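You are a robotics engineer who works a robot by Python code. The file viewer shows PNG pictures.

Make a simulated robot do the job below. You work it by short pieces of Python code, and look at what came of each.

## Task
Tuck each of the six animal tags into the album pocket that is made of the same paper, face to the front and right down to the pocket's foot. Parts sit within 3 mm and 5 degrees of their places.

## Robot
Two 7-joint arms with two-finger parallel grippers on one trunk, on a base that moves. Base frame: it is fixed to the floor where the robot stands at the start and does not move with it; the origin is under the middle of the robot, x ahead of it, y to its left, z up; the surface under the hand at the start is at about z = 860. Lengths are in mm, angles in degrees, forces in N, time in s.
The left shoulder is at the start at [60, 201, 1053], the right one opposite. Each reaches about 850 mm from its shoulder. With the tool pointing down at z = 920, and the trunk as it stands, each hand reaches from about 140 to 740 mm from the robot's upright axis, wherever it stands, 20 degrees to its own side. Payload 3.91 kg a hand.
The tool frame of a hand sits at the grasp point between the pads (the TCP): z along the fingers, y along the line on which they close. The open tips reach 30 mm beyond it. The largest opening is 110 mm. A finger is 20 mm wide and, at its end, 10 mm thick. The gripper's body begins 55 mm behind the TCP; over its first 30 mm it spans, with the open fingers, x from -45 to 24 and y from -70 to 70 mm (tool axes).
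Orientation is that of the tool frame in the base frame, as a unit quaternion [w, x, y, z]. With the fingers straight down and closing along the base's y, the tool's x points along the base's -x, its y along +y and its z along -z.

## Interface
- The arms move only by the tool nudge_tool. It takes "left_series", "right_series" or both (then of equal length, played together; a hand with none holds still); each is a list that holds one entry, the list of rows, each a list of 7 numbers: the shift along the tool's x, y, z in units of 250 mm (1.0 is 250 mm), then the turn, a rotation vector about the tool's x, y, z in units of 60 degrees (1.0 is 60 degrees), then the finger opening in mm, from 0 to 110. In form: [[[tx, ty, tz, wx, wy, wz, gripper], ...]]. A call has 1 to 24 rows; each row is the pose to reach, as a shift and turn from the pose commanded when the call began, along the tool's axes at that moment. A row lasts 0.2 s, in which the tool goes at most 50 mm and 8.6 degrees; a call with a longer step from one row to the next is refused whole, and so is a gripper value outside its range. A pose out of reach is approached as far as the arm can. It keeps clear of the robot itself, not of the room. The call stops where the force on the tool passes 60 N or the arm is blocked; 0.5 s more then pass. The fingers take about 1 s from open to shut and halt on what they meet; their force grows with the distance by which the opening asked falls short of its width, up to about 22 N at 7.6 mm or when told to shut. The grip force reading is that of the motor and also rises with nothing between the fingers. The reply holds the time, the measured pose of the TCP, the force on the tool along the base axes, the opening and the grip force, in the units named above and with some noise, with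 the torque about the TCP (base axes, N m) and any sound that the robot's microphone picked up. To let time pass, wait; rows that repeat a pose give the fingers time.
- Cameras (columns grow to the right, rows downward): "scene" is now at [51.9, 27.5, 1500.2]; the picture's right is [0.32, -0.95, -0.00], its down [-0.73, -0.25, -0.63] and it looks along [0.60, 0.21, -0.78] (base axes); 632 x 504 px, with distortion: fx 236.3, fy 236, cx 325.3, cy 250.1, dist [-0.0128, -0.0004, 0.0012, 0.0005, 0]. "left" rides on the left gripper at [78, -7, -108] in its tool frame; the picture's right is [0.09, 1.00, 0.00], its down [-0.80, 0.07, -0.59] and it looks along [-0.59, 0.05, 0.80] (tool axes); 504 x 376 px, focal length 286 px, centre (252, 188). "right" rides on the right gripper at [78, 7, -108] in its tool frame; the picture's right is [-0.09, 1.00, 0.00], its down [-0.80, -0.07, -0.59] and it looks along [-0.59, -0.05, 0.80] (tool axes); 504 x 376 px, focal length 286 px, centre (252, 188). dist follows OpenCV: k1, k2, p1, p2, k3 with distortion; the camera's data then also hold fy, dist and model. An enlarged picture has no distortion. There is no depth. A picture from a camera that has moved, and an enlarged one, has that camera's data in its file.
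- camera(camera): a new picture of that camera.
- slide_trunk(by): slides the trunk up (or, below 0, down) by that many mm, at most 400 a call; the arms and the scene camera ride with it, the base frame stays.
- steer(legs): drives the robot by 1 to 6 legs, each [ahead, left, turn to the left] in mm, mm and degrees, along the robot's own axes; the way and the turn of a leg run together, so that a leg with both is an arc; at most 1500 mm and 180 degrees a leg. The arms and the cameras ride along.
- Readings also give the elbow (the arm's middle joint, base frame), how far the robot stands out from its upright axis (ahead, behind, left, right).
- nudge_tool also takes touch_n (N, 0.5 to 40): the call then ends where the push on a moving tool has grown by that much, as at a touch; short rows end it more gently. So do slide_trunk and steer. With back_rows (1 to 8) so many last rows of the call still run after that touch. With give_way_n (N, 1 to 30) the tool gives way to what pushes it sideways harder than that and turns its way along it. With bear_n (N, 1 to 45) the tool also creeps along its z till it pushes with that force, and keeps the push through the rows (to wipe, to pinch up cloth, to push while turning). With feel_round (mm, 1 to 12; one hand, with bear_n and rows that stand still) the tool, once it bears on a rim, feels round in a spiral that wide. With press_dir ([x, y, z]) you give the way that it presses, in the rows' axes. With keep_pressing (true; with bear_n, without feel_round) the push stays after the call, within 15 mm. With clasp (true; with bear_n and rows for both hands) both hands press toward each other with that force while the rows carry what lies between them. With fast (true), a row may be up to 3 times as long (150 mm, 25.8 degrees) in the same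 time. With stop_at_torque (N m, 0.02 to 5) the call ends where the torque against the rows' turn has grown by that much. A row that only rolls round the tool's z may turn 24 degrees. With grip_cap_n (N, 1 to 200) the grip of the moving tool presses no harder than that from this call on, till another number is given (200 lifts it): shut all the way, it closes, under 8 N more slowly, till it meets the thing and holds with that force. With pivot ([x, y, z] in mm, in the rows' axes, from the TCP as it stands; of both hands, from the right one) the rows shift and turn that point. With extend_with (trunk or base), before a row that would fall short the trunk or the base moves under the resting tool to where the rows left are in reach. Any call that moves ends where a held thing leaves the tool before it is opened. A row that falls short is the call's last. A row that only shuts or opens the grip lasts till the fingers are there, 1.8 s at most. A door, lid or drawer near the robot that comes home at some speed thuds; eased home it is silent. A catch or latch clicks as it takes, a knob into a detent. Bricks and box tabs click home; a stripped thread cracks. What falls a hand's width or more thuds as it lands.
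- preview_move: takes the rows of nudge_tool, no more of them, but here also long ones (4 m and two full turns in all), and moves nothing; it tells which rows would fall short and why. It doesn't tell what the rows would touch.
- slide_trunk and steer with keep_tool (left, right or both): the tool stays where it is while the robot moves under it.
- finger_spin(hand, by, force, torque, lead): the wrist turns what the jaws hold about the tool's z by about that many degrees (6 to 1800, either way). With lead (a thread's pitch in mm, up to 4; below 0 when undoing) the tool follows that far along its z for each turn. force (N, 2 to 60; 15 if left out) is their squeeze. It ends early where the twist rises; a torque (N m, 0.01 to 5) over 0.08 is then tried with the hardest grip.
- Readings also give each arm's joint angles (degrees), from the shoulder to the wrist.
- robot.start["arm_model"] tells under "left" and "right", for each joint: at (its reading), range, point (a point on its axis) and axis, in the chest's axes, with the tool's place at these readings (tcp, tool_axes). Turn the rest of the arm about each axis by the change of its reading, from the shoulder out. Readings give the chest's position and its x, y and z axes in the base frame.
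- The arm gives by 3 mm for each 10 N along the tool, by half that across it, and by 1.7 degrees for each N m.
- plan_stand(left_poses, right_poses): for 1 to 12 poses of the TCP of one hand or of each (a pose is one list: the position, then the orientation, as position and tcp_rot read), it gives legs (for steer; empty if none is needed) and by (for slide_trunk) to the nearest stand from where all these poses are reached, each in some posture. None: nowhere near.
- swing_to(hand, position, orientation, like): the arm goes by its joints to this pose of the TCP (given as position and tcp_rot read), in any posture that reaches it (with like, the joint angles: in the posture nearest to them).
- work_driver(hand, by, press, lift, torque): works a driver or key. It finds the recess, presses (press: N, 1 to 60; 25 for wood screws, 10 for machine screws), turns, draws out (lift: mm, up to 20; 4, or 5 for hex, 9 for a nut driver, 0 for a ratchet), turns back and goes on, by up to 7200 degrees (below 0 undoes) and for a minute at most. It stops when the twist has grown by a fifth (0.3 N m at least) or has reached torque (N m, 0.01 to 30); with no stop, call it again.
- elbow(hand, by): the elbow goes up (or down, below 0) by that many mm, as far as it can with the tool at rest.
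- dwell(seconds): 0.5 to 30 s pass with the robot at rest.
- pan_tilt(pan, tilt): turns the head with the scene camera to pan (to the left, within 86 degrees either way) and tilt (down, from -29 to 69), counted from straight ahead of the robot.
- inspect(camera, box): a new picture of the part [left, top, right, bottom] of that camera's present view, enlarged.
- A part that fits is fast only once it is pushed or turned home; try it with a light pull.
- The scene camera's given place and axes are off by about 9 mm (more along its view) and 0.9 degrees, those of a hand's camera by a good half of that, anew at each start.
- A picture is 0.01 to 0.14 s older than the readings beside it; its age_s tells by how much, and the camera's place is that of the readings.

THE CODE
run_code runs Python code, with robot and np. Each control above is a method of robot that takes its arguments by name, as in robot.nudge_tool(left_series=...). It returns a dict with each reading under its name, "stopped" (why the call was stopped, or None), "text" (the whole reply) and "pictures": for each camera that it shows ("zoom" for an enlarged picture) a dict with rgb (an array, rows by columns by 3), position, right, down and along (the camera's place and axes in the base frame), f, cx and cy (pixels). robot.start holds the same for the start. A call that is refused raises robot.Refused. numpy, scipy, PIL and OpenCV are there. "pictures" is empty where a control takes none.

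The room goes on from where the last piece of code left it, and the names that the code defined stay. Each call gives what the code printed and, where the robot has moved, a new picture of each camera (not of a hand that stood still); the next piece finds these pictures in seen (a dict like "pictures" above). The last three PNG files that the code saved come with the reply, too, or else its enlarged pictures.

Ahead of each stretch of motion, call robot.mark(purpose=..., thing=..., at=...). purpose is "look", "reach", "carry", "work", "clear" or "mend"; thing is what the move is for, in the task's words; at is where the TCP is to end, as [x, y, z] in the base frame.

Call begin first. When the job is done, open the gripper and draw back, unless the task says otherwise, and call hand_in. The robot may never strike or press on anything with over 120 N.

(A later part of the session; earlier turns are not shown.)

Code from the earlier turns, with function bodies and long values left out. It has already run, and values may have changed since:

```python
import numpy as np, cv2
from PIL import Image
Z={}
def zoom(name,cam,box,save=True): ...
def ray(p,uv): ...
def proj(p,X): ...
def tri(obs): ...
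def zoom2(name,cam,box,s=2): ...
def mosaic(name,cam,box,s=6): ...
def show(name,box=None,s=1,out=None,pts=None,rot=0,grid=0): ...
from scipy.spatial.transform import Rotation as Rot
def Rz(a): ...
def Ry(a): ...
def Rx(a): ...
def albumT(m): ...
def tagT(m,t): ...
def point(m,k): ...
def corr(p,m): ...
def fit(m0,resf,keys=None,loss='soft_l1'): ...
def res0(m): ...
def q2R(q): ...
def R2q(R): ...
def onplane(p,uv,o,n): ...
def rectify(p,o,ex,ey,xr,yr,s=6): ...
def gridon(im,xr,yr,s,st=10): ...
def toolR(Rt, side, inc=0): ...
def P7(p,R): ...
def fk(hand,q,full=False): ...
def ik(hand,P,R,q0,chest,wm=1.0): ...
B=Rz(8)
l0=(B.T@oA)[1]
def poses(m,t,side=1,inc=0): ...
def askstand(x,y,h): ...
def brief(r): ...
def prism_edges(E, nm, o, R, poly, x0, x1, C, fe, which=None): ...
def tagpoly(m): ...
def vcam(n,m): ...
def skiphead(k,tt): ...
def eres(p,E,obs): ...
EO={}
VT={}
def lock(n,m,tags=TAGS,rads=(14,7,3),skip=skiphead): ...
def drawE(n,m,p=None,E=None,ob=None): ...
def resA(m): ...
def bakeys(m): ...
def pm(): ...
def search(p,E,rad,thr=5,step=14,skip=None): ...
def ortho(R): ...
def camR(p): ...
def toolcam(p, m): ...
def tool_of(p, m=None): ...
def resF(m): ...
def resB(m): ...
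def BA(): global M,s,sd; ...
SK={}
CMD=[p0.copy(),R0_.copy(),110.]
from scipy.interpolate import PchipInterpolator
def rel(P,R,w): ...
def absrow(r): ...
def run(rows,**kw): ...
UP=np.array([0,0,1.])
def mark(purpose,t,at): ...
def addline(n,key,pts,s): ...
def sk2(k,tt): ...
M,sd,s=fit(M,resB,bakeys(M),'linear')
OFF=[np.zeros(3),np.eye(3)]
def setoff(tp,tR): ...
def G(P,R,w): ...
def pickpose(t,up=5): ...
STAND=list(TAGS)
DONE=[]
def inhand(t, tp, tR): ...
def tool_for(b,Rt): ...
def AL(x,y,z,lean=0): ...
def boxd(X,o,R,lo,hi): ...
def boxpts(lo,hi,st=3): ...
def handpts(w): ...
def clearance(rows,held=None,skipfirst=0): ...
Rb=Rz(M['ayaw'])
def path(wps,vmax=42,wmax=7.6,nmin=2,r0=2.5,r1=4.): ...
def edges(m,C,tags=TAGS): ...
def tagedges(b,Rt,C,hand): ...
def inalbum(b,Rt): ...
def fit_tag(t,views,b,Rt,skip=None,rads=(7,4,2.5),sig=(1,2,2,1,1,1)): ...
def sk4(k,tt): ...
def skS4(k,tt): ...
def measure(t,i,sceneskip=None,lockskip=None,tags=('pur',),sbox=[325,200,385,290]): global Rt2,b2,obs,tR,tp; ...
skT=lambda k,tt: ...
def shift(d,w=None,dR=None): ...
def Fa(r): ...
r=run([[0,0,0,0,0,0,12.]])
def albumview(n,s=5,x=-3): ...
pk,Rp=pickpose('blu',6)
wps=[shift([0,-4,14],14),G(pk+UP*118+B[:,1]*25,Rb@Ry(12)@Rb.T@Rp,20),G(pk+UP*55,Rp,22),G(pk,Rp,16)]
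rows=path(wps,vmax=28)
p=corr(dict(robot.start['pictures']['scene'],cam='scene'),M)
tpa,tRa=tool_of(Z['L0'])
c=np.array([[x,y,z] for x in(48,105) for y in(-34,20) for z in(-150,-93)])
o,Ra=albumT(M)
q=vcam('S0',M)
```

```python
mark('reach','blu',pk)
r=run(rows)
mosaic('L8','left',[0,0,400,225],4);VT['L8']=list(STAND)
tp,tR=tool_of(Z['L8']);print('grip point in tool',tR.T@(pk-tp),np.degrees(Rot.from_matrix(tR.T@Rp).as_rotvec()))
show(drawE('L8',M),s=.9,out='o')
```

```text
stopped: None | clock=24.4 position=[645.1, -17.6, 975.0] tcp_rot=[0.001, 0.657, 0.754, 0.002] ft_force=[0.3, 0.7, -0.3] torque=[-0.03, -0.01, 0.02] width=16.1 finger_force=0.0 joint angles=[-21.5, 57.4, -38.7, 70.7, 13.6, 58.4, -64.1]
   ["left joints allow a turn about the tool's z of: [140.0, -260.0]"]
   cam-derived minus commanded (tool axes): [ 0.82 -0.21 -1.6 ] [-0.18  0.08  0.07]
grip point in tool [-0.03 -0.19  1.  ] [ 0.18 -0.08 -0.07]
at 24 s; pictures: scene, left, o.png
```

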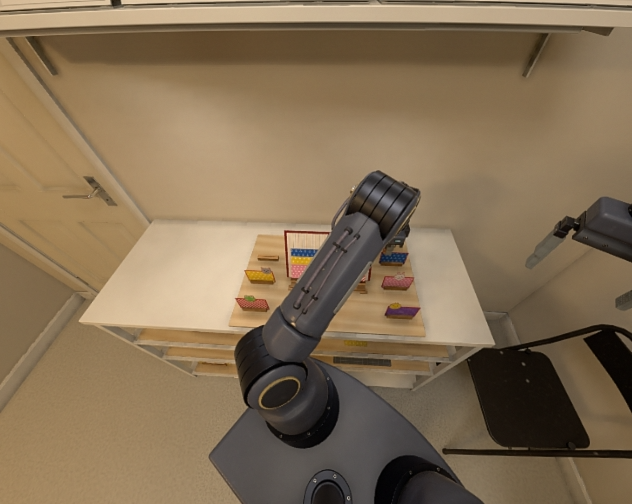

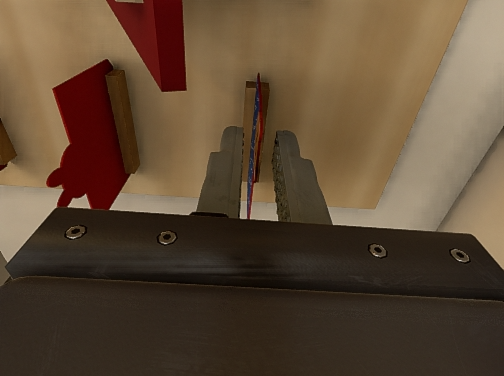

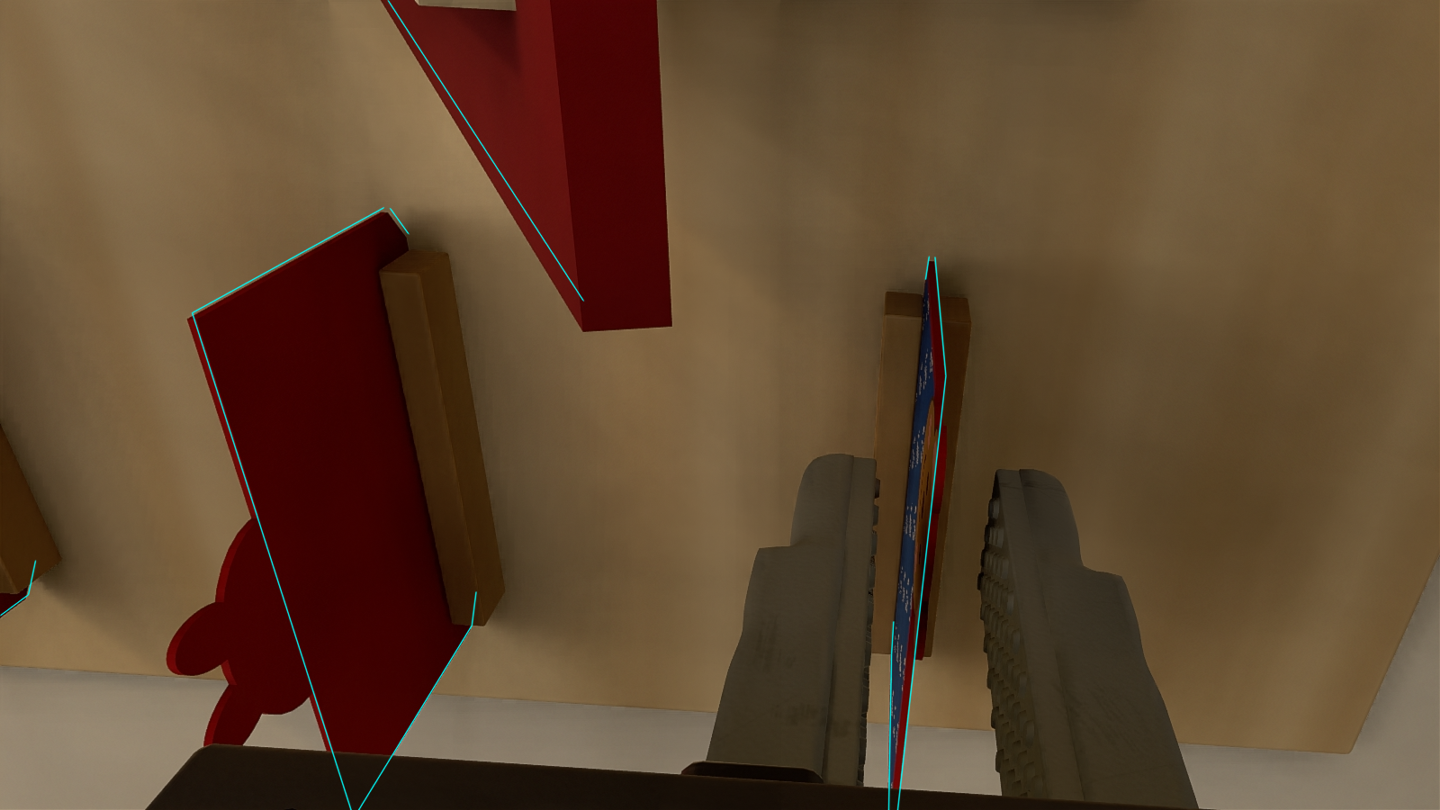

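```python
def sk8(k,tt):
    if k[0]=='pnk': return skiphead(k,tt) or k[1] not in(0,1,4,5) or (k[1]==0 and tt>.8) or (k[1]==1 and tt<.35)
    if k[0]=='blu': return k[1]!=5
    return not(k==('cov',1) and tt<.6)
n='L8';EO[n]={};VT[n]=['pnk','blu']
for i in range(6): M[n+'_'+str(i)]=0.
addline(n,('cov',1),[(583,331),(380,0)],.9);addline(n,('pnk',0),[(187,319),(251,517),(327,750)],.9);addline(n,('pnk',5),[(190,318),(383,212)],.9);addline(n,('pnk',1),[(470,626),(392,752)],.9)
ks=[n+'_'+str(i) for i in range(6)];E=edges(M,vcam(n,M)['position'])
m2,_,s=fit(M,lambda q:np.r_[eres(vcam(n,q),E,EO[n]),[q[k]/(1 if i<3 else .1) for i,k in enumerate(ks)]],ks);M.update(m2);print(s.x)
SK[n]=sk8;lock(n,M,VT[n],(4,3),sk8);BA();pm()
tp,tR=tool_of(vcam(n,M),M);TH=inhand('blu',tp,tR);print(TH[0])
r=run([[0,0,0,0,0,0,0.]])
OFF[:]=[B@[-.6,1,-.3],np.eye(3)]
wps=[(CMD[0]+UP*28,CMD[1],0),G(*tool_for(B@[598,-228+l0,1000],Rb@Ry(12)),0),G(*AL(-36,-160,130,5),0),G(*AL(-22,35,130,3),0),G(*AL(-3.5,71,117,2),0)]
rows=path(wps,vmax=32);print(len(rows));clearance(rows,'blu');print(robot.preview_move(left_series=[rows])['text'])
```

```text
[ 0.05 -0.78  0.02  0.08  0.14 -0.  ]
L8 73 med 0.11 [-0.02 -0.84  0.86  0.11  0.05 -0.  ]
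ax=523.43±0.42, ay=175.91±0.38, az=898.34±0.87, ayaw=7.87±0.08, tilt=24.99±0.07, pw=54.94±0.08, po=70.92±0.10, h1=53.04±0.12, pitch=28.01±0.05, lay=2.96±0.04, W=95.76±0.16, H=71.96±0.31, tz=939.82±0.85, cw=145.81±0.19, cd=3.06±0.12, cH=168.97±0.26, pgo=137.46±0.18, pgi=4.45±0.04, pgH=162.13±0.25, grnx=582.22±0.60, grny=421.04±0.60, grnyaw=7.96±0.23, grnlean=-0.91±0.47, yelx=479.65±0.57, yely=406.88±0.54, yelyaw=7.97±0.14, yellean=0.00±0.18, redx=375.62±0.57, redy=392.30±0.56, redyaw=7.91±0.12, redlean=-0.09±0.17, blux=647.82±0.53, bluy=-43.85±0.51, bluyaw=7.79±0.17, blulean=0.01±0.17, pnkx=544.10±0.48, pnky=-58.21±0.48, pnkyaw=7.86±0.10, pnklean=0.06±0.12, purx=438.82±0.49, pury=-72.78±0.49, puryaw=7.85±0.10, purlean=-1.10±0.13, S0=-1.87±1.11, S1=-2.11±1.35, S2=-8.05±1.06, S3=-0.27±0.10, S4=-0.20±0.09, S5=0.24±0.08, L0=-3.03±0.23, L1=4.87±0.43, L2=2.04±0.58, L3=0.19±0.06, L4=-0.15±0.07, L5=0.02±0.07, R0=2.14±0.86, R1=-3.08±0.93, R2=-0.81±0.92, R3=0.01±0.08, R4=0.05±0.09, R5=0.16±0.09, th=1.18±0.14, ct=3.08±0.14, fw=9.70±0.13, fz=29.90±0.64, sw=49.15±0.31
S0 [-0.03 -0.06 -0.05  0.   -0.01  0.  ]
L0 [-0.72 -0.16 -0.47  0.02 -0.02 -0.04]
R0 [-0.13  0.06 -0.    0.04  0.02  0.  ]
S1 [ 0.01  0.04  0.01 -0.    0.    0.  ]
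L1 [ 0.42 -0.3   0.    0.    0.05  0.01]
R1 [ 0.21 -0.18 -0.03 -0.04 -0.01  0.  ]
L2 [-0.05  0.54  0.08 -0.02 -0.01  0.  ]
L4 [ 0.35  0.15 -0.59  0.   -0.05  0.01]
S4 [ 0.   -0.01 -0.03 -0.01  0.   -0.  ]
L8 [-0.04 -0.7   0.45  0.04  0.03  0.02]
[-28.16   0.   107.67]
stopped: None | clock=25.2 position=[644.8, -17.3, 975.2] tcp_rot=[0.001, 0.657, 0.754, 0.002] ft_force=[0.5, 0.2, 0.9] torque=[0.04, -0.02, 0.03] width=0.5 finger_force=22.0 joint angles=[-21.5, 57.4, -38.7, 70.8, 13.6, 58.4, -64.1]
   ['left_mean force: [0.04, 0.08, 0.01]', 'right_mean force: [0.18, 0.0, 0.06]', "left joints allow a turn about the tool's z of: [140.0, -260.0]"]
   cam-derived minus commanded (tool axes): [ 1.21 -0.44 -1.75] [-0.14  0.11  0.06]
18
[ 637. -210.  982.] 0 hand (11.8, 'cover') tag (63.0, 'easel')
[ 637. -210. 1001.] 0 hand (23.0, 'cover') tag (60.3, 'easel')
[ 635. -209. 1034.] 0 hand (41.3, 'cover') tag (53.0, 'cover')
[ 629. -207. 1067.] 0 hand (48.2, 'cover') tag (40.1, 'cover')
[ 623. -202. 1095.] 0 hand (45.5, 'cover') tag (33.5, 'cover')
[ 616. -192. 1113.] 0 hand (45.1, 'cover') tag (24.6, 'cover')
[ 606. -164. 1127.] 0 hand (43.0, 'cover') tag (19.5, 'cover')
[ 601. -132. 1132.] 0 hand (47.8, 'cover') tag (28.6, 'page')
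[ 602. -102. 1132.] 0 hand (52.3, 'cover') tag (34.1, 'ingrn')
[ 603.  -72. 1132.] 0 hand (51.5, 'cover') tag (33.6, 'ingrn')
[ 605.  -41. 1131.] 0 hand (50.2, 'cover') tag (31.8, 'ingrn')
[ 608.   -9. 1130.] 0 hand (48.4, 'cover') tag (29.0, 'ingrn')
[ 612.   21. 1128.] 0 hand (46.3, 'cover') tag (25.6, 'ingrn')
[ 616.   50. 1126.] 0 hand (43.8, 'cover') tag (21.7, 'ingrn')
[ 621.   74. 1121.] 0 hand (38.8, 'cover') tag (17.8, 'page')
[ 627.   88. 1112.] 0 hand (30.3, 'cover') tag (9.4, 'page')
[ 630.   95. 1106.] 0 hand (26.2, 'cover') tag (4.6, 'page')
[ 631.   98. 1105.] 0 hand (25.2, 'cover') tag (3.3, 'page')
every row is in reach
at 25 s; pictures: scene, left
```

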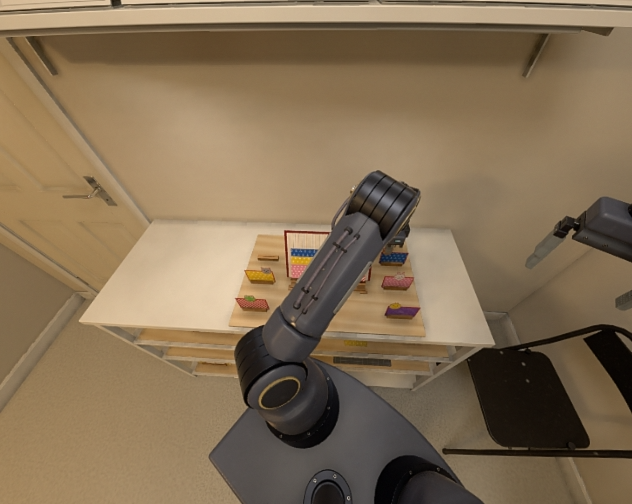

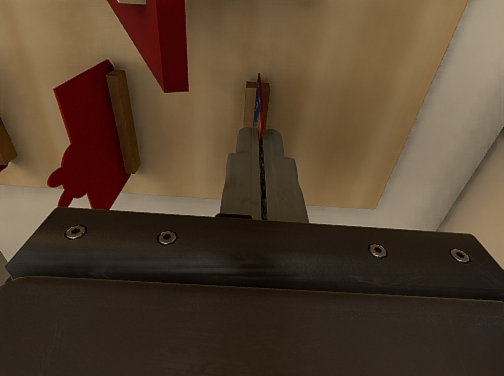

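```python
OFF0=B@[.5,-.9,-.4];OFF[:]=[OFF0,np.eye(3)]
wps=[(CMD[0]+UP*28,CMD[1],0),G(*tool_for(B@[598,-228+l0,1000],Rb@Ry(12)),0),G(*AL(-36,-160,130,5),0),G(*AL(-22,35,130,3),0),G(*AL(-3.2,71,116.5,1.8),0)]
rows=path(wps,vmax=32);mark('carry','blu',AL(-1,71,95)[0])
r=run(rows);STAND.remove('blu')
mosaic('L9','left',[100,0,350,225],6);mosaic('S9','scene',[280,200,385,284],6);VT['L9']=list(STAND)
show(drawE('L9',M),[500,0,1500,1350],s=.9,out='o');show('S9',s=1.5)
```

```text
stopped: None | clock=30.1 position=[598.0, 285.0, 1104.5] tcp_rot=[-0.132, 0.643, 0.739, -0.152] ft_force=[0.3, 0.4, -0.8] torque=[-0.01, -0.01, 0.04] width=0.4 finger_force=21.5 joint angles=[4.0, 34.9, -43.3, 68.6, 5.7, 94.5, -95.7]
   ["left joints allow a turn about the tool's z of: [90.0, -300.0]"]
   cam-derived minus commanded (tool axes): [ 0.48  0.35 -0.6 ] [ 0.15 -0.12 -0.12]
at 30 s; pictures: scene, left, o.png, S9.png
```

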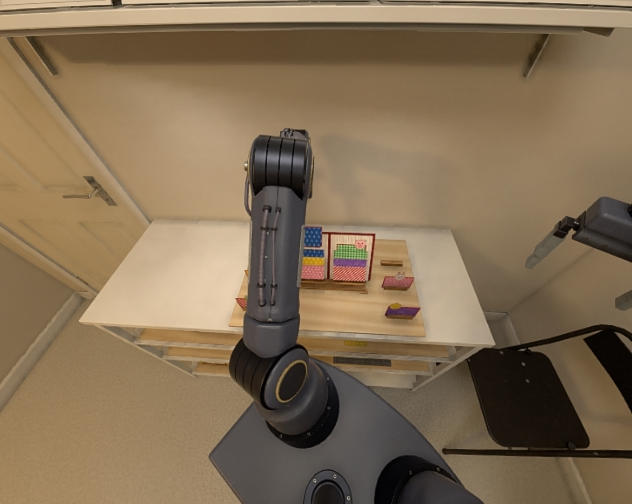

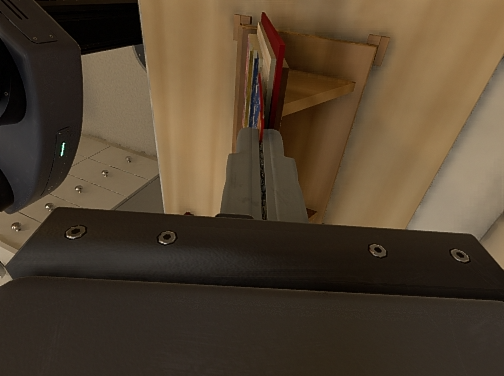

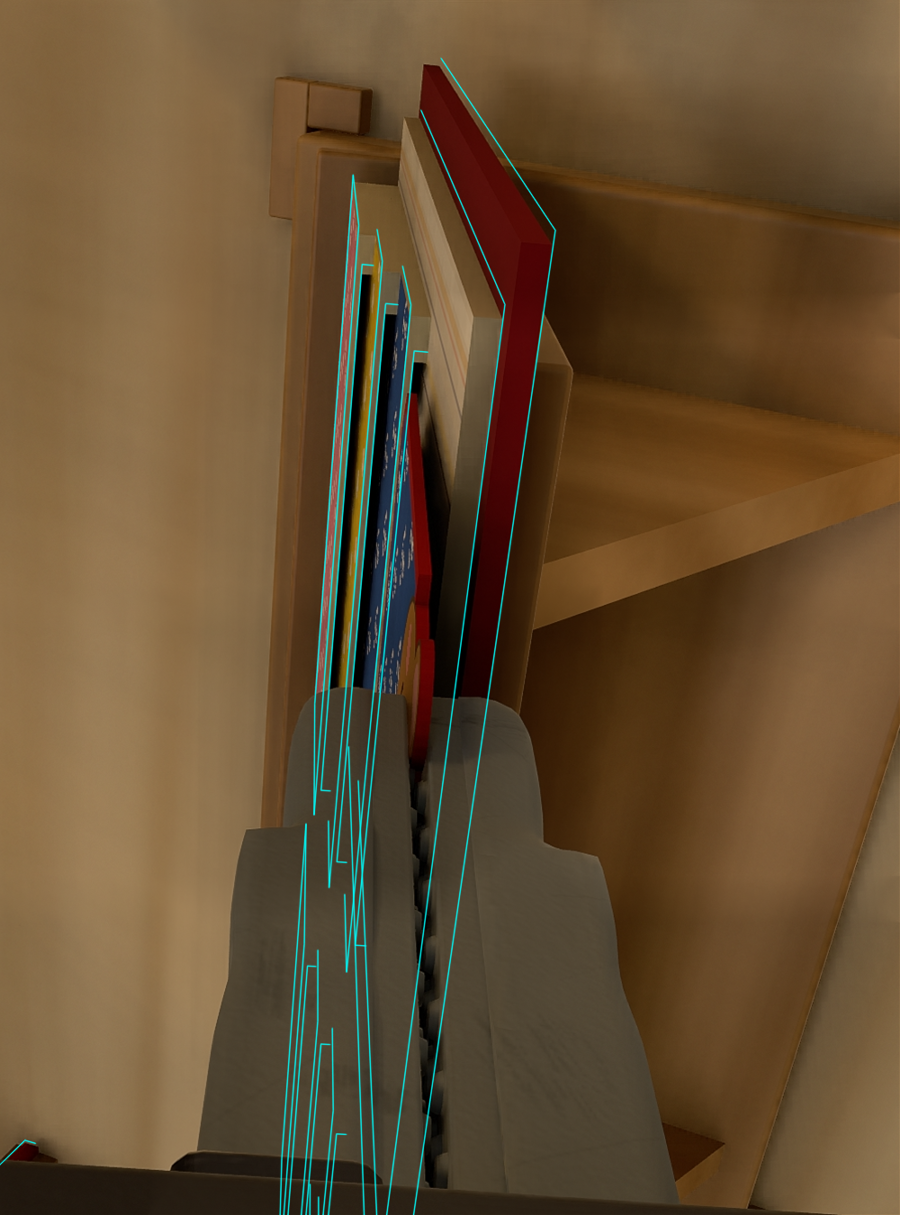

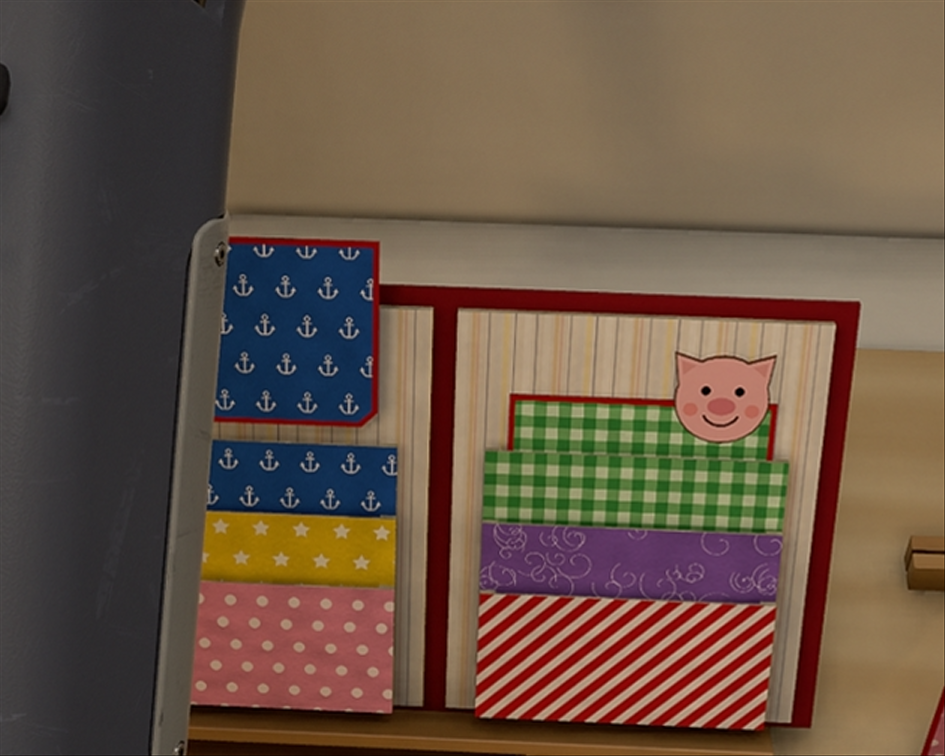

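```python
def skLeft(k,tt): return not(k in[('Spnk',0),('Spnk',3),('Syel',0),('Syel',3),('Sblu',3),('Pyel',0),('cov',0),('cov',3),('pgL',0),('pgL',3)])
def skSL(k,tt): return not((k[0] in('Pred','Ppur','Pgrn') and k[1]!=0) or k in[('cov',1),('pgR',1),('pgR',3),('pgR',0),('pgL',1),('Pblu',1),('Pyel',1),('Ppnk',1)] or (k in[('Pblu',0),('cov',0)] and tt>.5))
Z['L9']['rgb']=Z['L9']['rgb'][:755]
lock('L9',M,[],(14,14,7,3),skLeft);lock('S9',M,[],(5,3),skSL);SK['L9']=skLeft;SK['S9']=skSL
BA();pm()
_te=tagedges if '_te' not in globals() else _te
def tagedges(b,Rt,C,hand):
    E=_te(b,Rt,C,hand)
    if hand:
        o=b+Rt@[-.6,0,72];E.pop(('Tb',0))
        E[('Tsf',5)]=(o+Rt@[0,48,-64],o+Rt@[0,48,-2],-Rt[:,0],'red_in')
    return E
tp,tR=tool_of(vcam('L9',M),M);b,Rt=tp+tR@TH[0],tR@TH[1];print('predicted',*inalbum(b,Rt))
skTL=lambda k,tt:k[1]>3 or (k[1]==0 and tt<.5) or (k[1]==3 and tt>.55)
(b2,Rt2),obs=fit_tag('blu',['L9','S9'],b,Rt,lambda n,k,tt:(n=='S9' and skTL(k,tt)) or k[0]=='Tl')
print('in hand',tR.T@(b2-tp),np.degrees(Rot.from_matrix(TH[1].T@tR.T@Rt2).as_rotvec()))
p=vcam('L9',M);show(drawE('L9',M,E=tagedges(b2,Rt2,p['position'],True),ob={**obs['L9'],**EO['L9']}),[830,230,1130,755],s=2.2,out='o')
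p=vcam('S9',M);show(drawE('S9',M,E=tagedges(b2,Rt2,p['position'],False)),[120,140,320,350],s=3,out='o2')
```

```text
L9 103 med 0.1 [ 0.39 -1.12 -0.23  0.07 -0.04 -0.02]
S9 150 med 0.12 [ 0.5  -5.74  0.11 -0.44 -0.04 -0.  ]
ax=523.46±0.38, ay=175.68±0.35, az=898.58±0.81, ayaw=7.86±0.08, tilt=24.98±0.06, pw=54.92±0.07, po=70.87±0.09, h1=53.00±0.12, pitch=28.00±0.05, lay=2.96±0.03, W=95.71±0.16, H=71.92±0.31, tz=940.02±0.79, cw=145.72±0.18, cd=3.06±0.09, cH=168.86±0.25, pgo=137.38±0.17, pgi=4.44±0.03, pgH=162.04±0.24, grnx=582.26±0.53, grny=420.66±0.55, grnyaw=7.95±0.22, grnlean=-0.89±0.47, yelx=479.75±0.50, yely=406.53±0.49, yelyaw=7.95±0.14, yellean=-0.01±0.18, redx=375.78±0.51, redy=391.99±0.52, redyaw=7.89±0.11, redlean=-0.10±0.18, blux=647.74±0.51, bluy=-43.98±0.48, bluyaw=7.79±0.16, blulean=0.00±0.16, pnkx=544.07±0.47, pnky=-58.31±0.46, pnkyaw=7.85±0.10, pnklean=0.06±0.12, purx=438.84±0.49, pury=-72.85±0.48, puryaw=7.84±0.10, purlean=-1.11±0.12, S0=-1.76±1.08, S1=-2.34±1.34, S2=-7.80±1.03, S3=-0.28±0.10, S4=-0.19±0.08, S5=0.24±0.08, L0=-3.02±0.23, L1=4.86±0.41, L2=2.05±0.57, L3=0.19±0.06, L4=-0.16±0.07, L5=0.03±0.06, R0=2.17±0.86, R1=-3.09±0.93, R2=-0.76±0.90, R3=0.01±0.08, R4=0.05±0.09, R5=0.17±0.09, th=1.18±0.14, ct=3.08±0.07, fw=9.70±0.13, fz=29.92±0.63, sw=49.08±0.16
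S0 [-0.04 -0.05 -0.06  0.01 -0.01  0.01]
L0 [-0.86 -0.1  -0.37  0.02 -0.02 -0.04]
R0 [-0.16  0.07 -0.01  0.04  0.02  0.  ]
S1 [ 0.02  0.06  0.05 -0.    0.    0.01]
L1 [ 0.36 -0.26  0.12 -0.    0.05  0.02]
R1 [ 0.25 -0.19 -0.02 -0.04 -0.01  0.  ]
L2 [-0.08  0.84  0.2  -0.04 -0.01 -0.  ]
L4 [ 0.23  0.23 -0.52 -0.01 -0.05  0.01]
S4 [ 0.   -0.01 -0.03 -0.    0.    0.  ]
L8 [-0.16 -0.5   0.44  0.03  0.03  0.02]
L9 [ 0.17 -0.73 -0.41  0.04 -0.02 -0.  ]
S9 [-0.01 -0.02 -0.04 -0.01  0.   -0.02]
predicted [ -2.35  71.58 116.62] [-0.09 -1.63  0.12]
  L9 {('Tsf', 5): (23, 0.0)}
  S9 {('T', 0): (11, 0.2), ('T', 1): (14, -0.0), ('T', 2): (1, 0.2), ('T', 3): (10, 0.2)}
 delta [-0.04 -0.33 -0.35 -0.03 -0.06  0.29] tag in album [ -2.38  71.26 116.27] [-0.13 -1.69  0.41]
in hand [-28.48  -0.04 108.02] [-0.03 -0.06  0.29]
at 30 s; pictures: o.png, o2.png
```

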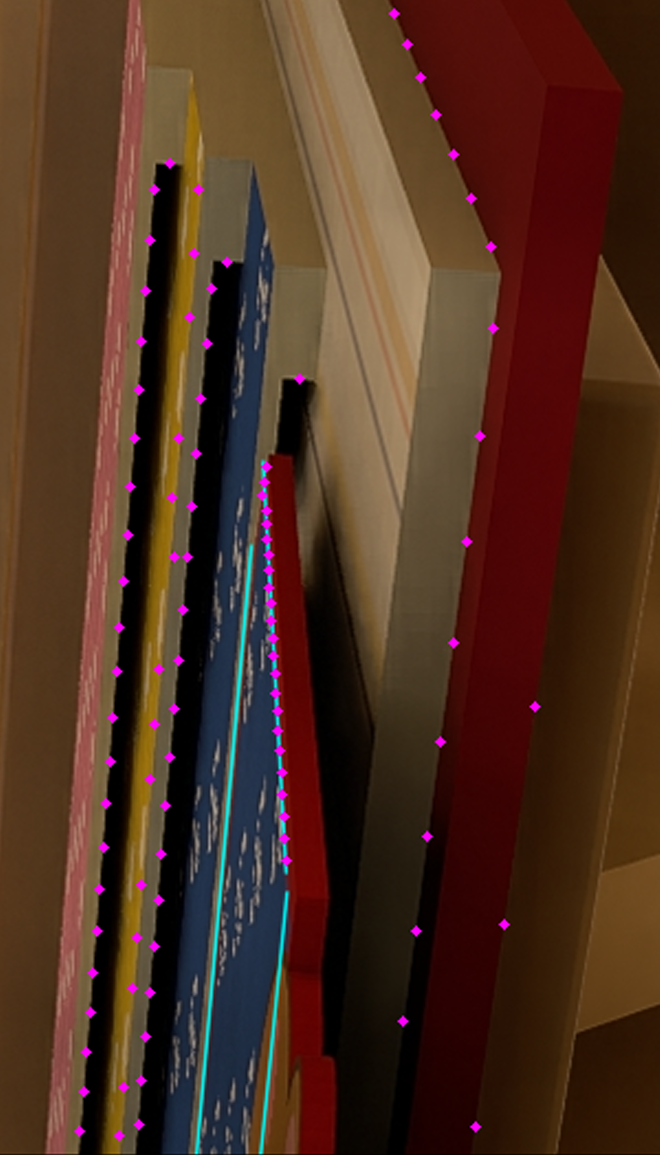

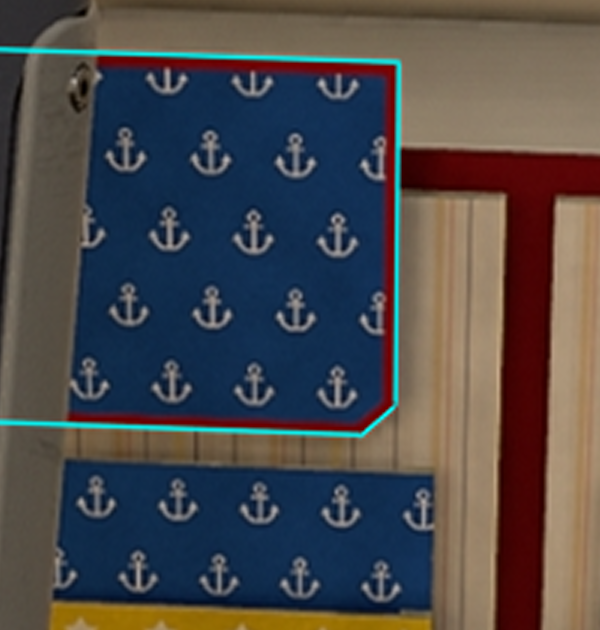

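```python
def th_update():
    global TH
    d=Rot.from_matrix(TH[1].T@tR.T@Rt2).as_rotvec();d[2]*=.4
    TH=(tR.T@(b2-tp),TH[1]@Rot.from_rotvec(d).as_matrix());setoff(tp,tR)
th_update()
wps=[G(*AL(-.15,70.9,113,1.5),0),G(*AL(-.15,70.9,108,1.5),0),G(*AL(-.4,70.9,94.7,1.4),0)]
rows=path(wps,vmax=2,r0=1,r1=2);print(len(rows));mark('carry','blu',wps[-1][0])
r=run(rows,touch_n=3.5);Fa(r)
mosaic('L10','left',[200,0,326,126],6);show('L10',s=1.3,out='o');albumview('S10',3.5,-1.2)
```

```text
12
stopped: None | clock=32.7 position=[591.0, 282.8, 1083.3] tcp_rot=[-0.135, 0.645, 0.736, -0.153] ft_force=[0.5, 0.2, 0.4] torque=[0.03, 0.04, 0.0] width=0.4 finger_force=21.0 joint angles=[4.1, 35.3, -42.8, 72.1, 5.6, 90.8, -95.9]
   ["left joints allow a turn about the tool's z of: [90.0, -300.0]"]
   cam-derived minus commanded (tool axes): [-0.32 -0.92 -0.42] [ 0.01 -0.06  0.16]
   F album [0.3  0.13 0.58] T [0.03 0.04 0.01]
at 33 s; pictures: scene, left, o.png, alb.png
```

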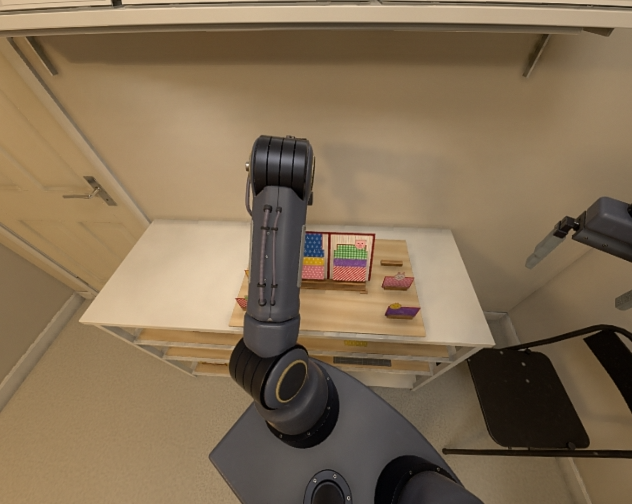

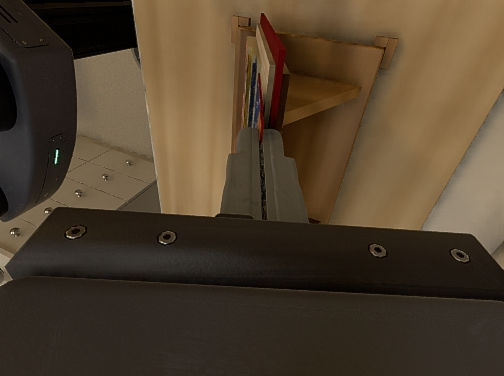

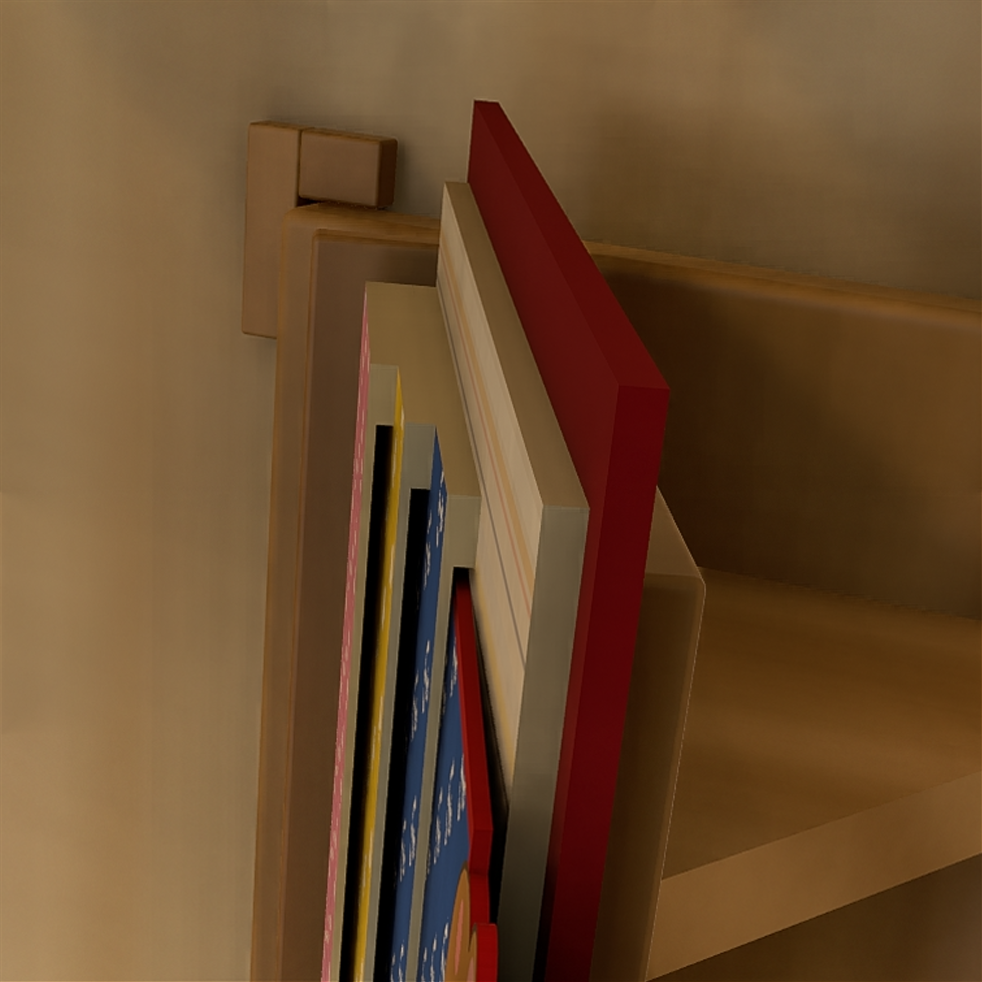

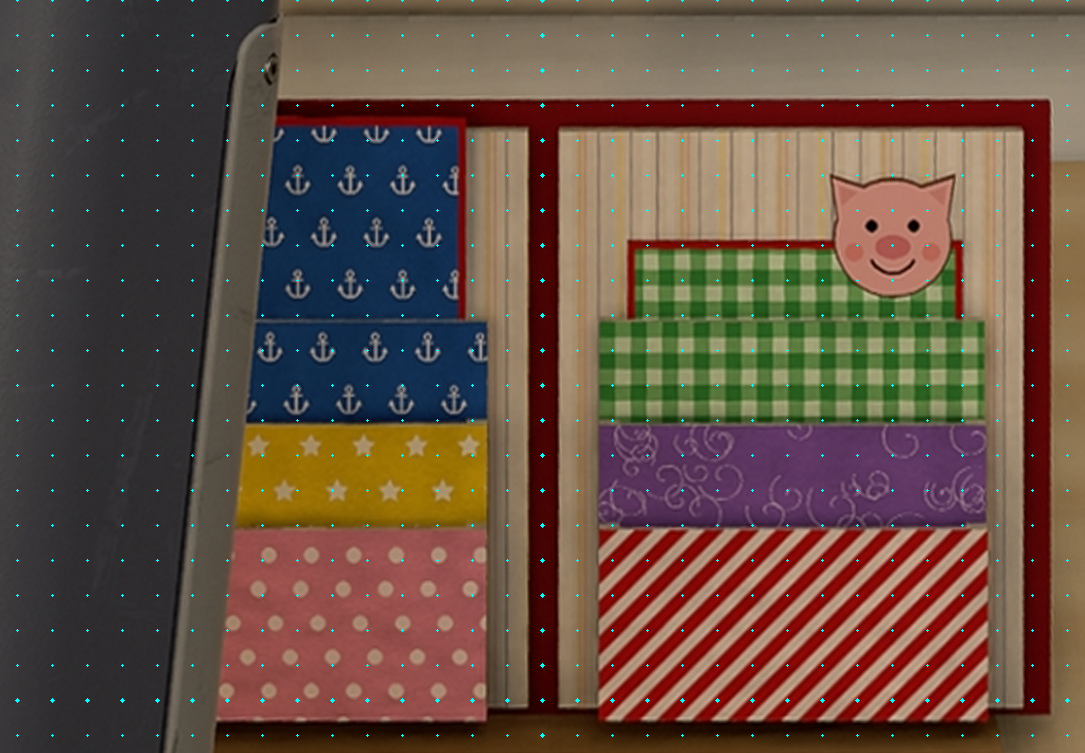

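```python
mark('clear','blu',CMD[0])
r=run([[0,0,0,0,0,0,5.]]);Fa(r)
albumview('S11',3.5,-1.2)
DONE.append('blu');OFF[:]=[B@[.3,-.7,-1],np.eye(3)]
pk,Rp=pickpose('yel',7)
wps=[shift([-2,3,13],8),G(pk+UP*108+B@[40,-45,0],Rb@Ry(12)@Rb.T@Rp,18),G(pk+UP*52,Rp,22),G(pk,Rp,16)]
rows=path(wps,vmax=28);print(len(rows));clearance(rows);print(robot.preview_move(left_series=[rows])['text'])
```

```text
stopped: None | clock=33.6 position=[591.4, 282.9, 1083.3] tcp_rot=[-0.134, 0.646, 0.736, -0.154] ft_force=[-0.5, -0.1, 0.0] torque=[0.01, 0.03, 0.01] width=4.3 finger_force=0.0 joint angles=[4.1, 35.4, -42.7, 71.9, 5.6, 91.0, -95.9]
   ['left_mean force: [-0.05, 0.08, -0.06]', 'right_mean force: [0.05, 0.05, -0.11]', "left joints allow a turn about the tool's z of: [90.0, -300.0]"]
   cam-derived minus commanded (tool axes): [-0.3  -0.55 -0.53] [ 0.08 -0.07  0.16]
   F album [-0.01  0.09 -0.07] T [0.01 0.03 0.01]
13
[ 628.   96. 1090.] 6 hand (5.5, 'cover') tag 
[ 627.  101. 1096.] 9 hand (12.1, 'cover') tag 
[ 613.  116. 1096.] 13 hand (11.3, 'cover') tag 
[ 593.  136. 1093.] 15 hand (11.4, 'cover') tag 
[ 575.  156. 1086.] 18 hand (18.8, 'page') tag 
[ 563.  172. 1075.] 19 hand (30.5, 'cover') tag 
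[ 551.  189. 1059.] 21 hand (40.6, 'cover') tag 
[ 539.  201. 1041.] 22 hand (43.3, 'yelh') tag 
[ 530.  204. 1022.] 22 hand (25.1, 'yelh') tag 
[ 529.  204. 1001.] 20 hand (6.9, 'yelh') tag 
[531. 204. 986.] 18 hand (6.5, 'yelh') tag 
[532. 204. 978.] 16 hand (7.1, 'yelh') tag 
[533. 204. 976.] 16 hand (7.1, 'yelh') tag 
every row is in reach
at 34 s; pictures: scene, left, alb.png
```

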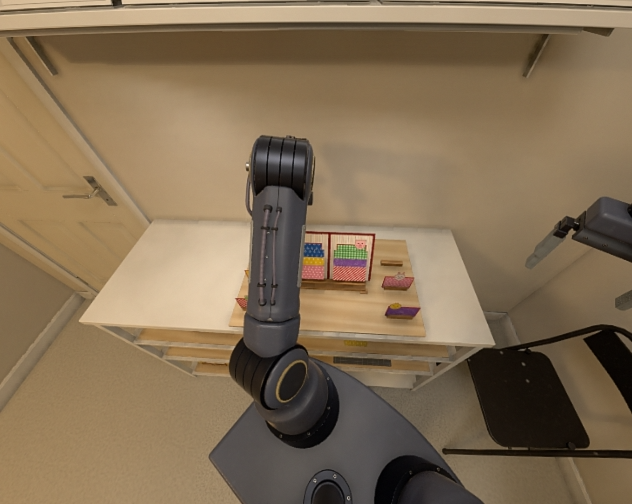

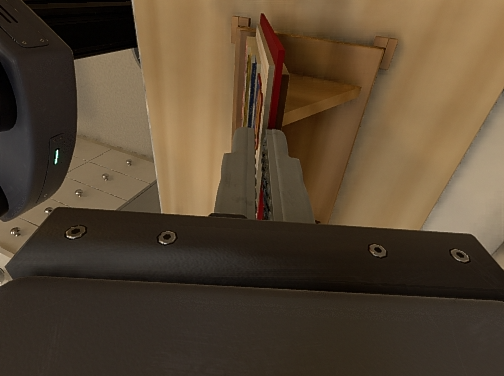

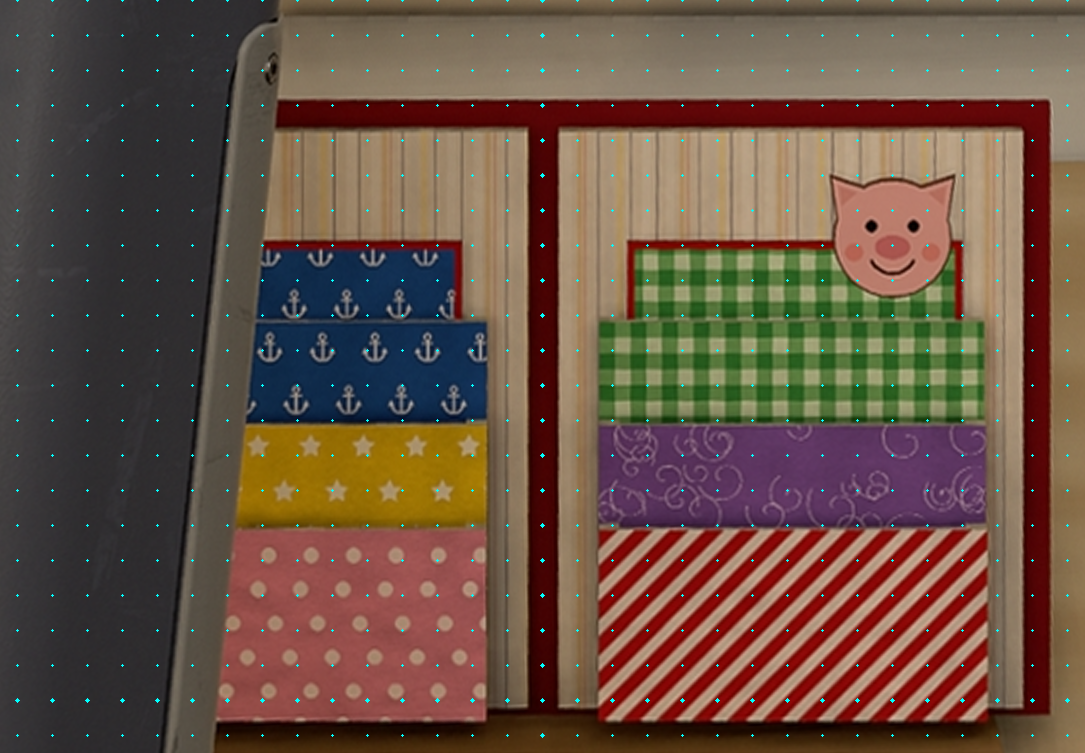

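```python
def path(wps,vmax=42,wmax=7.6,nmin=2,r0=2.5,r1=4.,fr=None):
    pts=np.array([rel(*CMD)]+[rel(*w) for w in wps]);T=(Rb if fr is None else fr).T@CMD[1];pts[:,:3]=pts[:,:3]@T.T
    d=np.maximum(np.linalg.norm(np.diff(pts[:,:3],axis=0),axis=1)*250/vmax,np.linalg.norm(np.diff(pts[:,3:6],axis=0),axis=1)*60/wmax)+1e-3
    t=np.r_[0,np.cumsum(d)];f=PchipInterpolator(t/t[-1],pts)
    for n in range(nmin,80):
        v=np.minimum(1,np.minimum((np.arange(n)+.6)/r0,((n-np.arange(n)-.3)/r1)**1.4));u=np.r_[0,np.cumsum(v)]/v.sum()
        q=f(np.clip(u,0,1))
        if np.linalg.norm(np.diff(q[:,:3],axis=0),axis=1).max()*250<=min(49,vmax*1.12) and np.linalg.norm(np.diff(q[:,3:6],axis=0),axis=1).max()*60<=wmax*1.1: break
    q[:,6]=np.clip(q[:,6],0,110);q[:,:3]=q[:,:3]@T
    return q[1:].tolist()
wps=[shift([-2,3,15],9),G(pk+UP*122+B@[36,-40,0],Rb@Ry(10)@Rb.T@Rp,20),G(pk+UP*52,Rp,20),G(pk,Rp,16)]
rows=path(wps,vmax=28);clearance(rows)
mark('reach','yel',pk);r=run(rows)
mosaic('L12','left',[0,0,400,225],4);VT['L12']=list(STAND)
tp,tR=tool_of(Z['L12']);print('grip point in tool',tR.T@(pk-tp),np.degrees(Rot.from_matrix(tR.T@Rp).as_rotvec()))
show(drawE('L12',M),s=.8,out='o')
```

```text
[ 628.   96. 1091.] 7 hand (5.7, 'cover') tag 
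[ 629.  100. 1098.] 10 hand (13.2, 'cover') tag 
[ 616.  117. 1098.] 15 hand (13.7, 'cover') tag 
[ 594.  139. 1098.] 18 hand (13.1, 'cover') tag 
[ 573.  159. 1098.] 20 hand (22.7, 'page') tag 
[ 559.  174. 1093.] 20 hand (38.1, 'cover') tag 
[ 546.  189. 1074.] 20 hand (50.8, 'cover') tag 
[ 536.  201. 1048.] 20 hand (50.7, 'yelh') tag 
[ 533.  204. 1024.] 20 hand (27.0, 'yelh') tag 
[ 533.  204. 1002.] 19 hand (9.1, 'yelh') tag 
[533. 204. 986.] 17 hand (7.6, 'yelh') tag 
[533. 204. 978.] 16 hand (7.2, 'yelh') tag 
[533. 204. 976.] 16 hand (7.1, 'yelh') tag 
stopped: None | clock=36.6 position=[484.5, 378.9, 977.0] tcp_rot=[-0.002, 0.656, 0.754, 0.001] ft_force=[0.0, -0.3, 0.4] torque=[-0.04, 0.02, -0.01] width=15.5 finger_force=0.1 joint angles=[9.8, 19.0, -48.6, 113.6, 4.1, 36.9, -112.8]
   ["left joints allow a turn about the tool's z of: [70.0, -340.0]"]
   cam-derived minus commanded (tool axes): [ 1.53 -0.83 -0.88] [ 0.03  0.22 -0.13]
grip point in tool [-0.83  0.53 -0.12] [-0.03 -0.22  0.13]
at 37 s; pictures: scene, left, o.png
```

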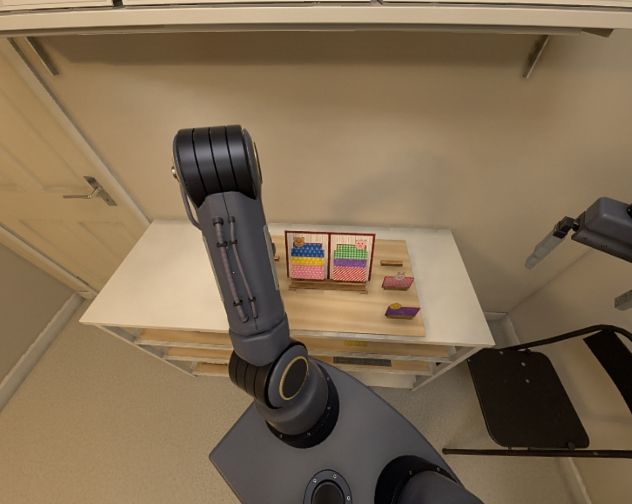

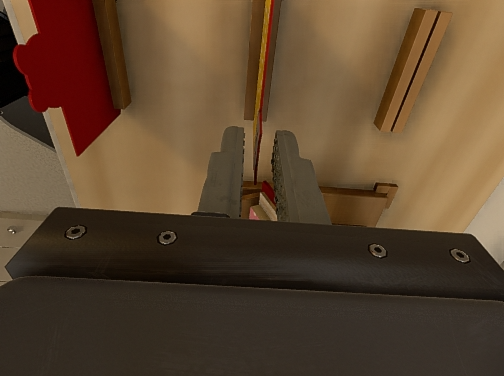

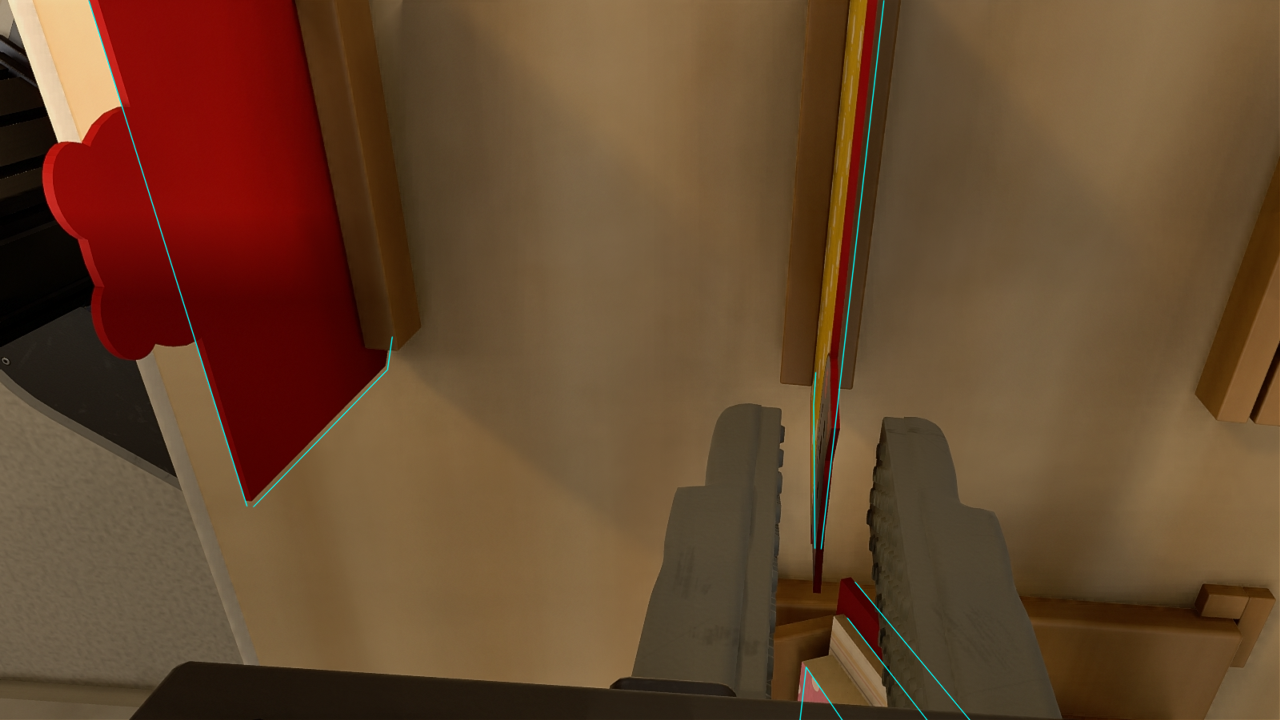

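```python
def unlock(n):
    Z[n+'c']=vcam(n,M);EO.pop(n,None)
    for j in range(6): M.pop(n+'_'+str(j),None)
def sk12(k,tt):
    if k[0]=='red': return skiphead(k,tt) or k[1]>1
    return not(k==('yel',0) and tt<.55)
lock('L12',M,['red','yel'],(10,5,3),sk12)
tp,tR=tool_of(vcam('L12',M),M);TH=inhand('yel',tp,tR);print(TH[0]);unlock('L12')
r=run([[0,0,0,0,0,0,0.]])
OFF[:]=[B@[.2,-.7,-.6],np.eye(3)]
wps=[(CMD[0]+UP*28,CMD[1],0),G(*tool_for(B@[535,222+l0,975],Rb@Ry(9)),0),G(*AL(-38,150,102,10),0),G(*AL(-20,85,98,8),0),G(*AL(-6,70.9,88.5,7.3),0)]
rows=path(wps,vmax=30);print(len(rows));clearance(rows,'yel');print(robot.preview_move(left_series=[rows])['text'])
```

```text
L12 46 med 0.04 [ 0.65  1.14 -0.67  0.01  0.03  0.02]
[ 26.65   0.   110.11]
stopped: None | clock=37.4 position=[484.8, 378.6, 977.1] tcp_rot=[-0.003, 0.656, 0.754, 0.0] ft_force=[-0.1, 0.6, 0.1] torque=[0.01, 0.01, -0.01] width=0.4 finger_force=20.7 joint angles=[9.7, 19.0, -48.6, 113.5, 4.1, 37.0, -112.7]
   ['left_mean force: [0.05, -0.29, -0.06]', 'right_mean force: [-0.39, 0.24, 0.55]', "left joints allow a turn about the tool's z of: [70.0, -340.0]"]
   cam-derived minus commanded (tool axes): [ 1.18 -0.63 -1.07] [ 0.1   0.22 -0.11]
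14
[533. 204. 982.] 0 hand (16.6, 'cover') tag (40.3, 'cover')
[ 533.  204. 1000.] 0 hand (18.6, 'cover') tag (40.3, 'cover')
[ 535.  203. 1028.] 0 hand (24.0, 'cover') tag (40.8, 'cover')
[ 542.  200. 1056.] 0 hand (41.4, 'cover') tag (44.6, 'cover')
[ 550.  196. 1079.] 0 hand (61.4, 'cover') tag (48.9, 'cover')
[ 559.  184. 1093.] 0 hand (62.1, 'cover') tag (48.0, 'cover')
[ 568.  160. 1105.] 0 hand (51.0, 'page') tag (39.5, 'Pyel')
[ 577.  131. 1112.] 0 hand (47.0, 'page') tag (35.9, 'Pblu')
[ 584.  105. 1112.] 0 hand (42.5, 'cover') tag (31.0, 'Pblu')
[ 591.   78. 1108.] 0 hand (35.2, 'cover') tag (24.7, 'Pblu')
[ 598.   57. 1101.] 0 hand (26.1, 'cover') tag (17.1, 'Pblu')
[ 604.   46. 1094.] 0 hand (16.5, 'cover') tag (9.2, 'Pblu')
[ 607.   42. 1087.] 0 hand (10.0, 'cover') tag (3.6, 'Pblu')
[ 608.   40. 1086.] 0 hand (8.1, 'page') tag (2.0, 'Pblu')
every row is in reach
at 37 s; pictures: scene, left
```

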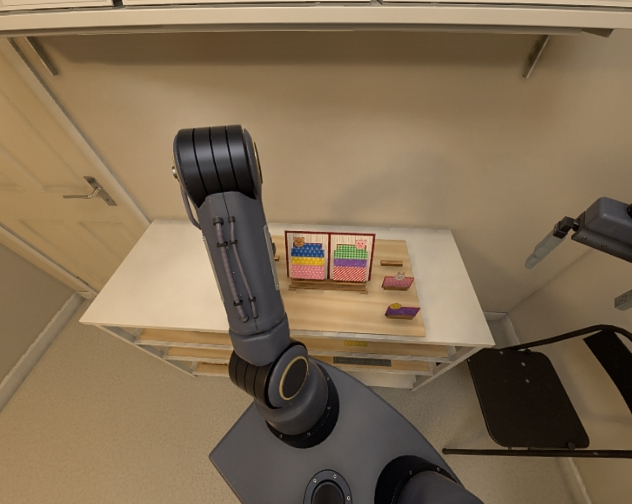

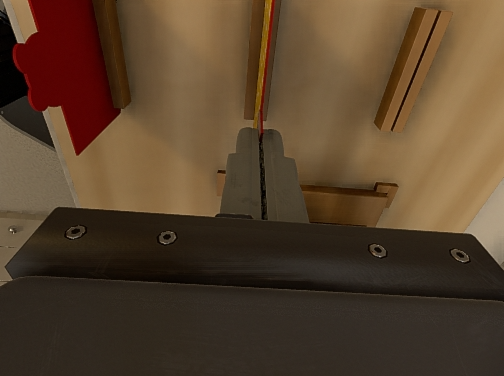

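```python
mark('carry','yel',AL(-3.5,71,76.5,7.3)[0])
r=run(rows);STAND.remove('yel')
mosaic('L13','left',[100,0,350,225],6);mosaic('S13','scene',[280,200,385,284],6);VT['L13']=list(STAND)
show(drawE('L13',M),[0,0,1500,1350],s=.9,out='o');show('S13',s=1.5)
```

```text
stopped: None | clock=40.5 position=[581.5, 227.2, 1085.7] tcp_rot=[-0.103, 0.649, 0.746, -0.112] ft_force=[0.0, 0.0, -0.9] torque=[0.01, 0.0, -0.01] width=0.3 finger_force=20.4 joint angles=[-6.9, 31.4, -43.9, 81.0, 4.8, 82.1, -87.5]
   ["left joints allow a turn about the tool's z of: [100.0, -300.0]"]
   cam-derived minus commanded (tool axes): [-0.11 -0.86  0.16] [-0.2   0.04 -0.03]
at 41 s; pictures: scene, left, o.png, S13.png
```

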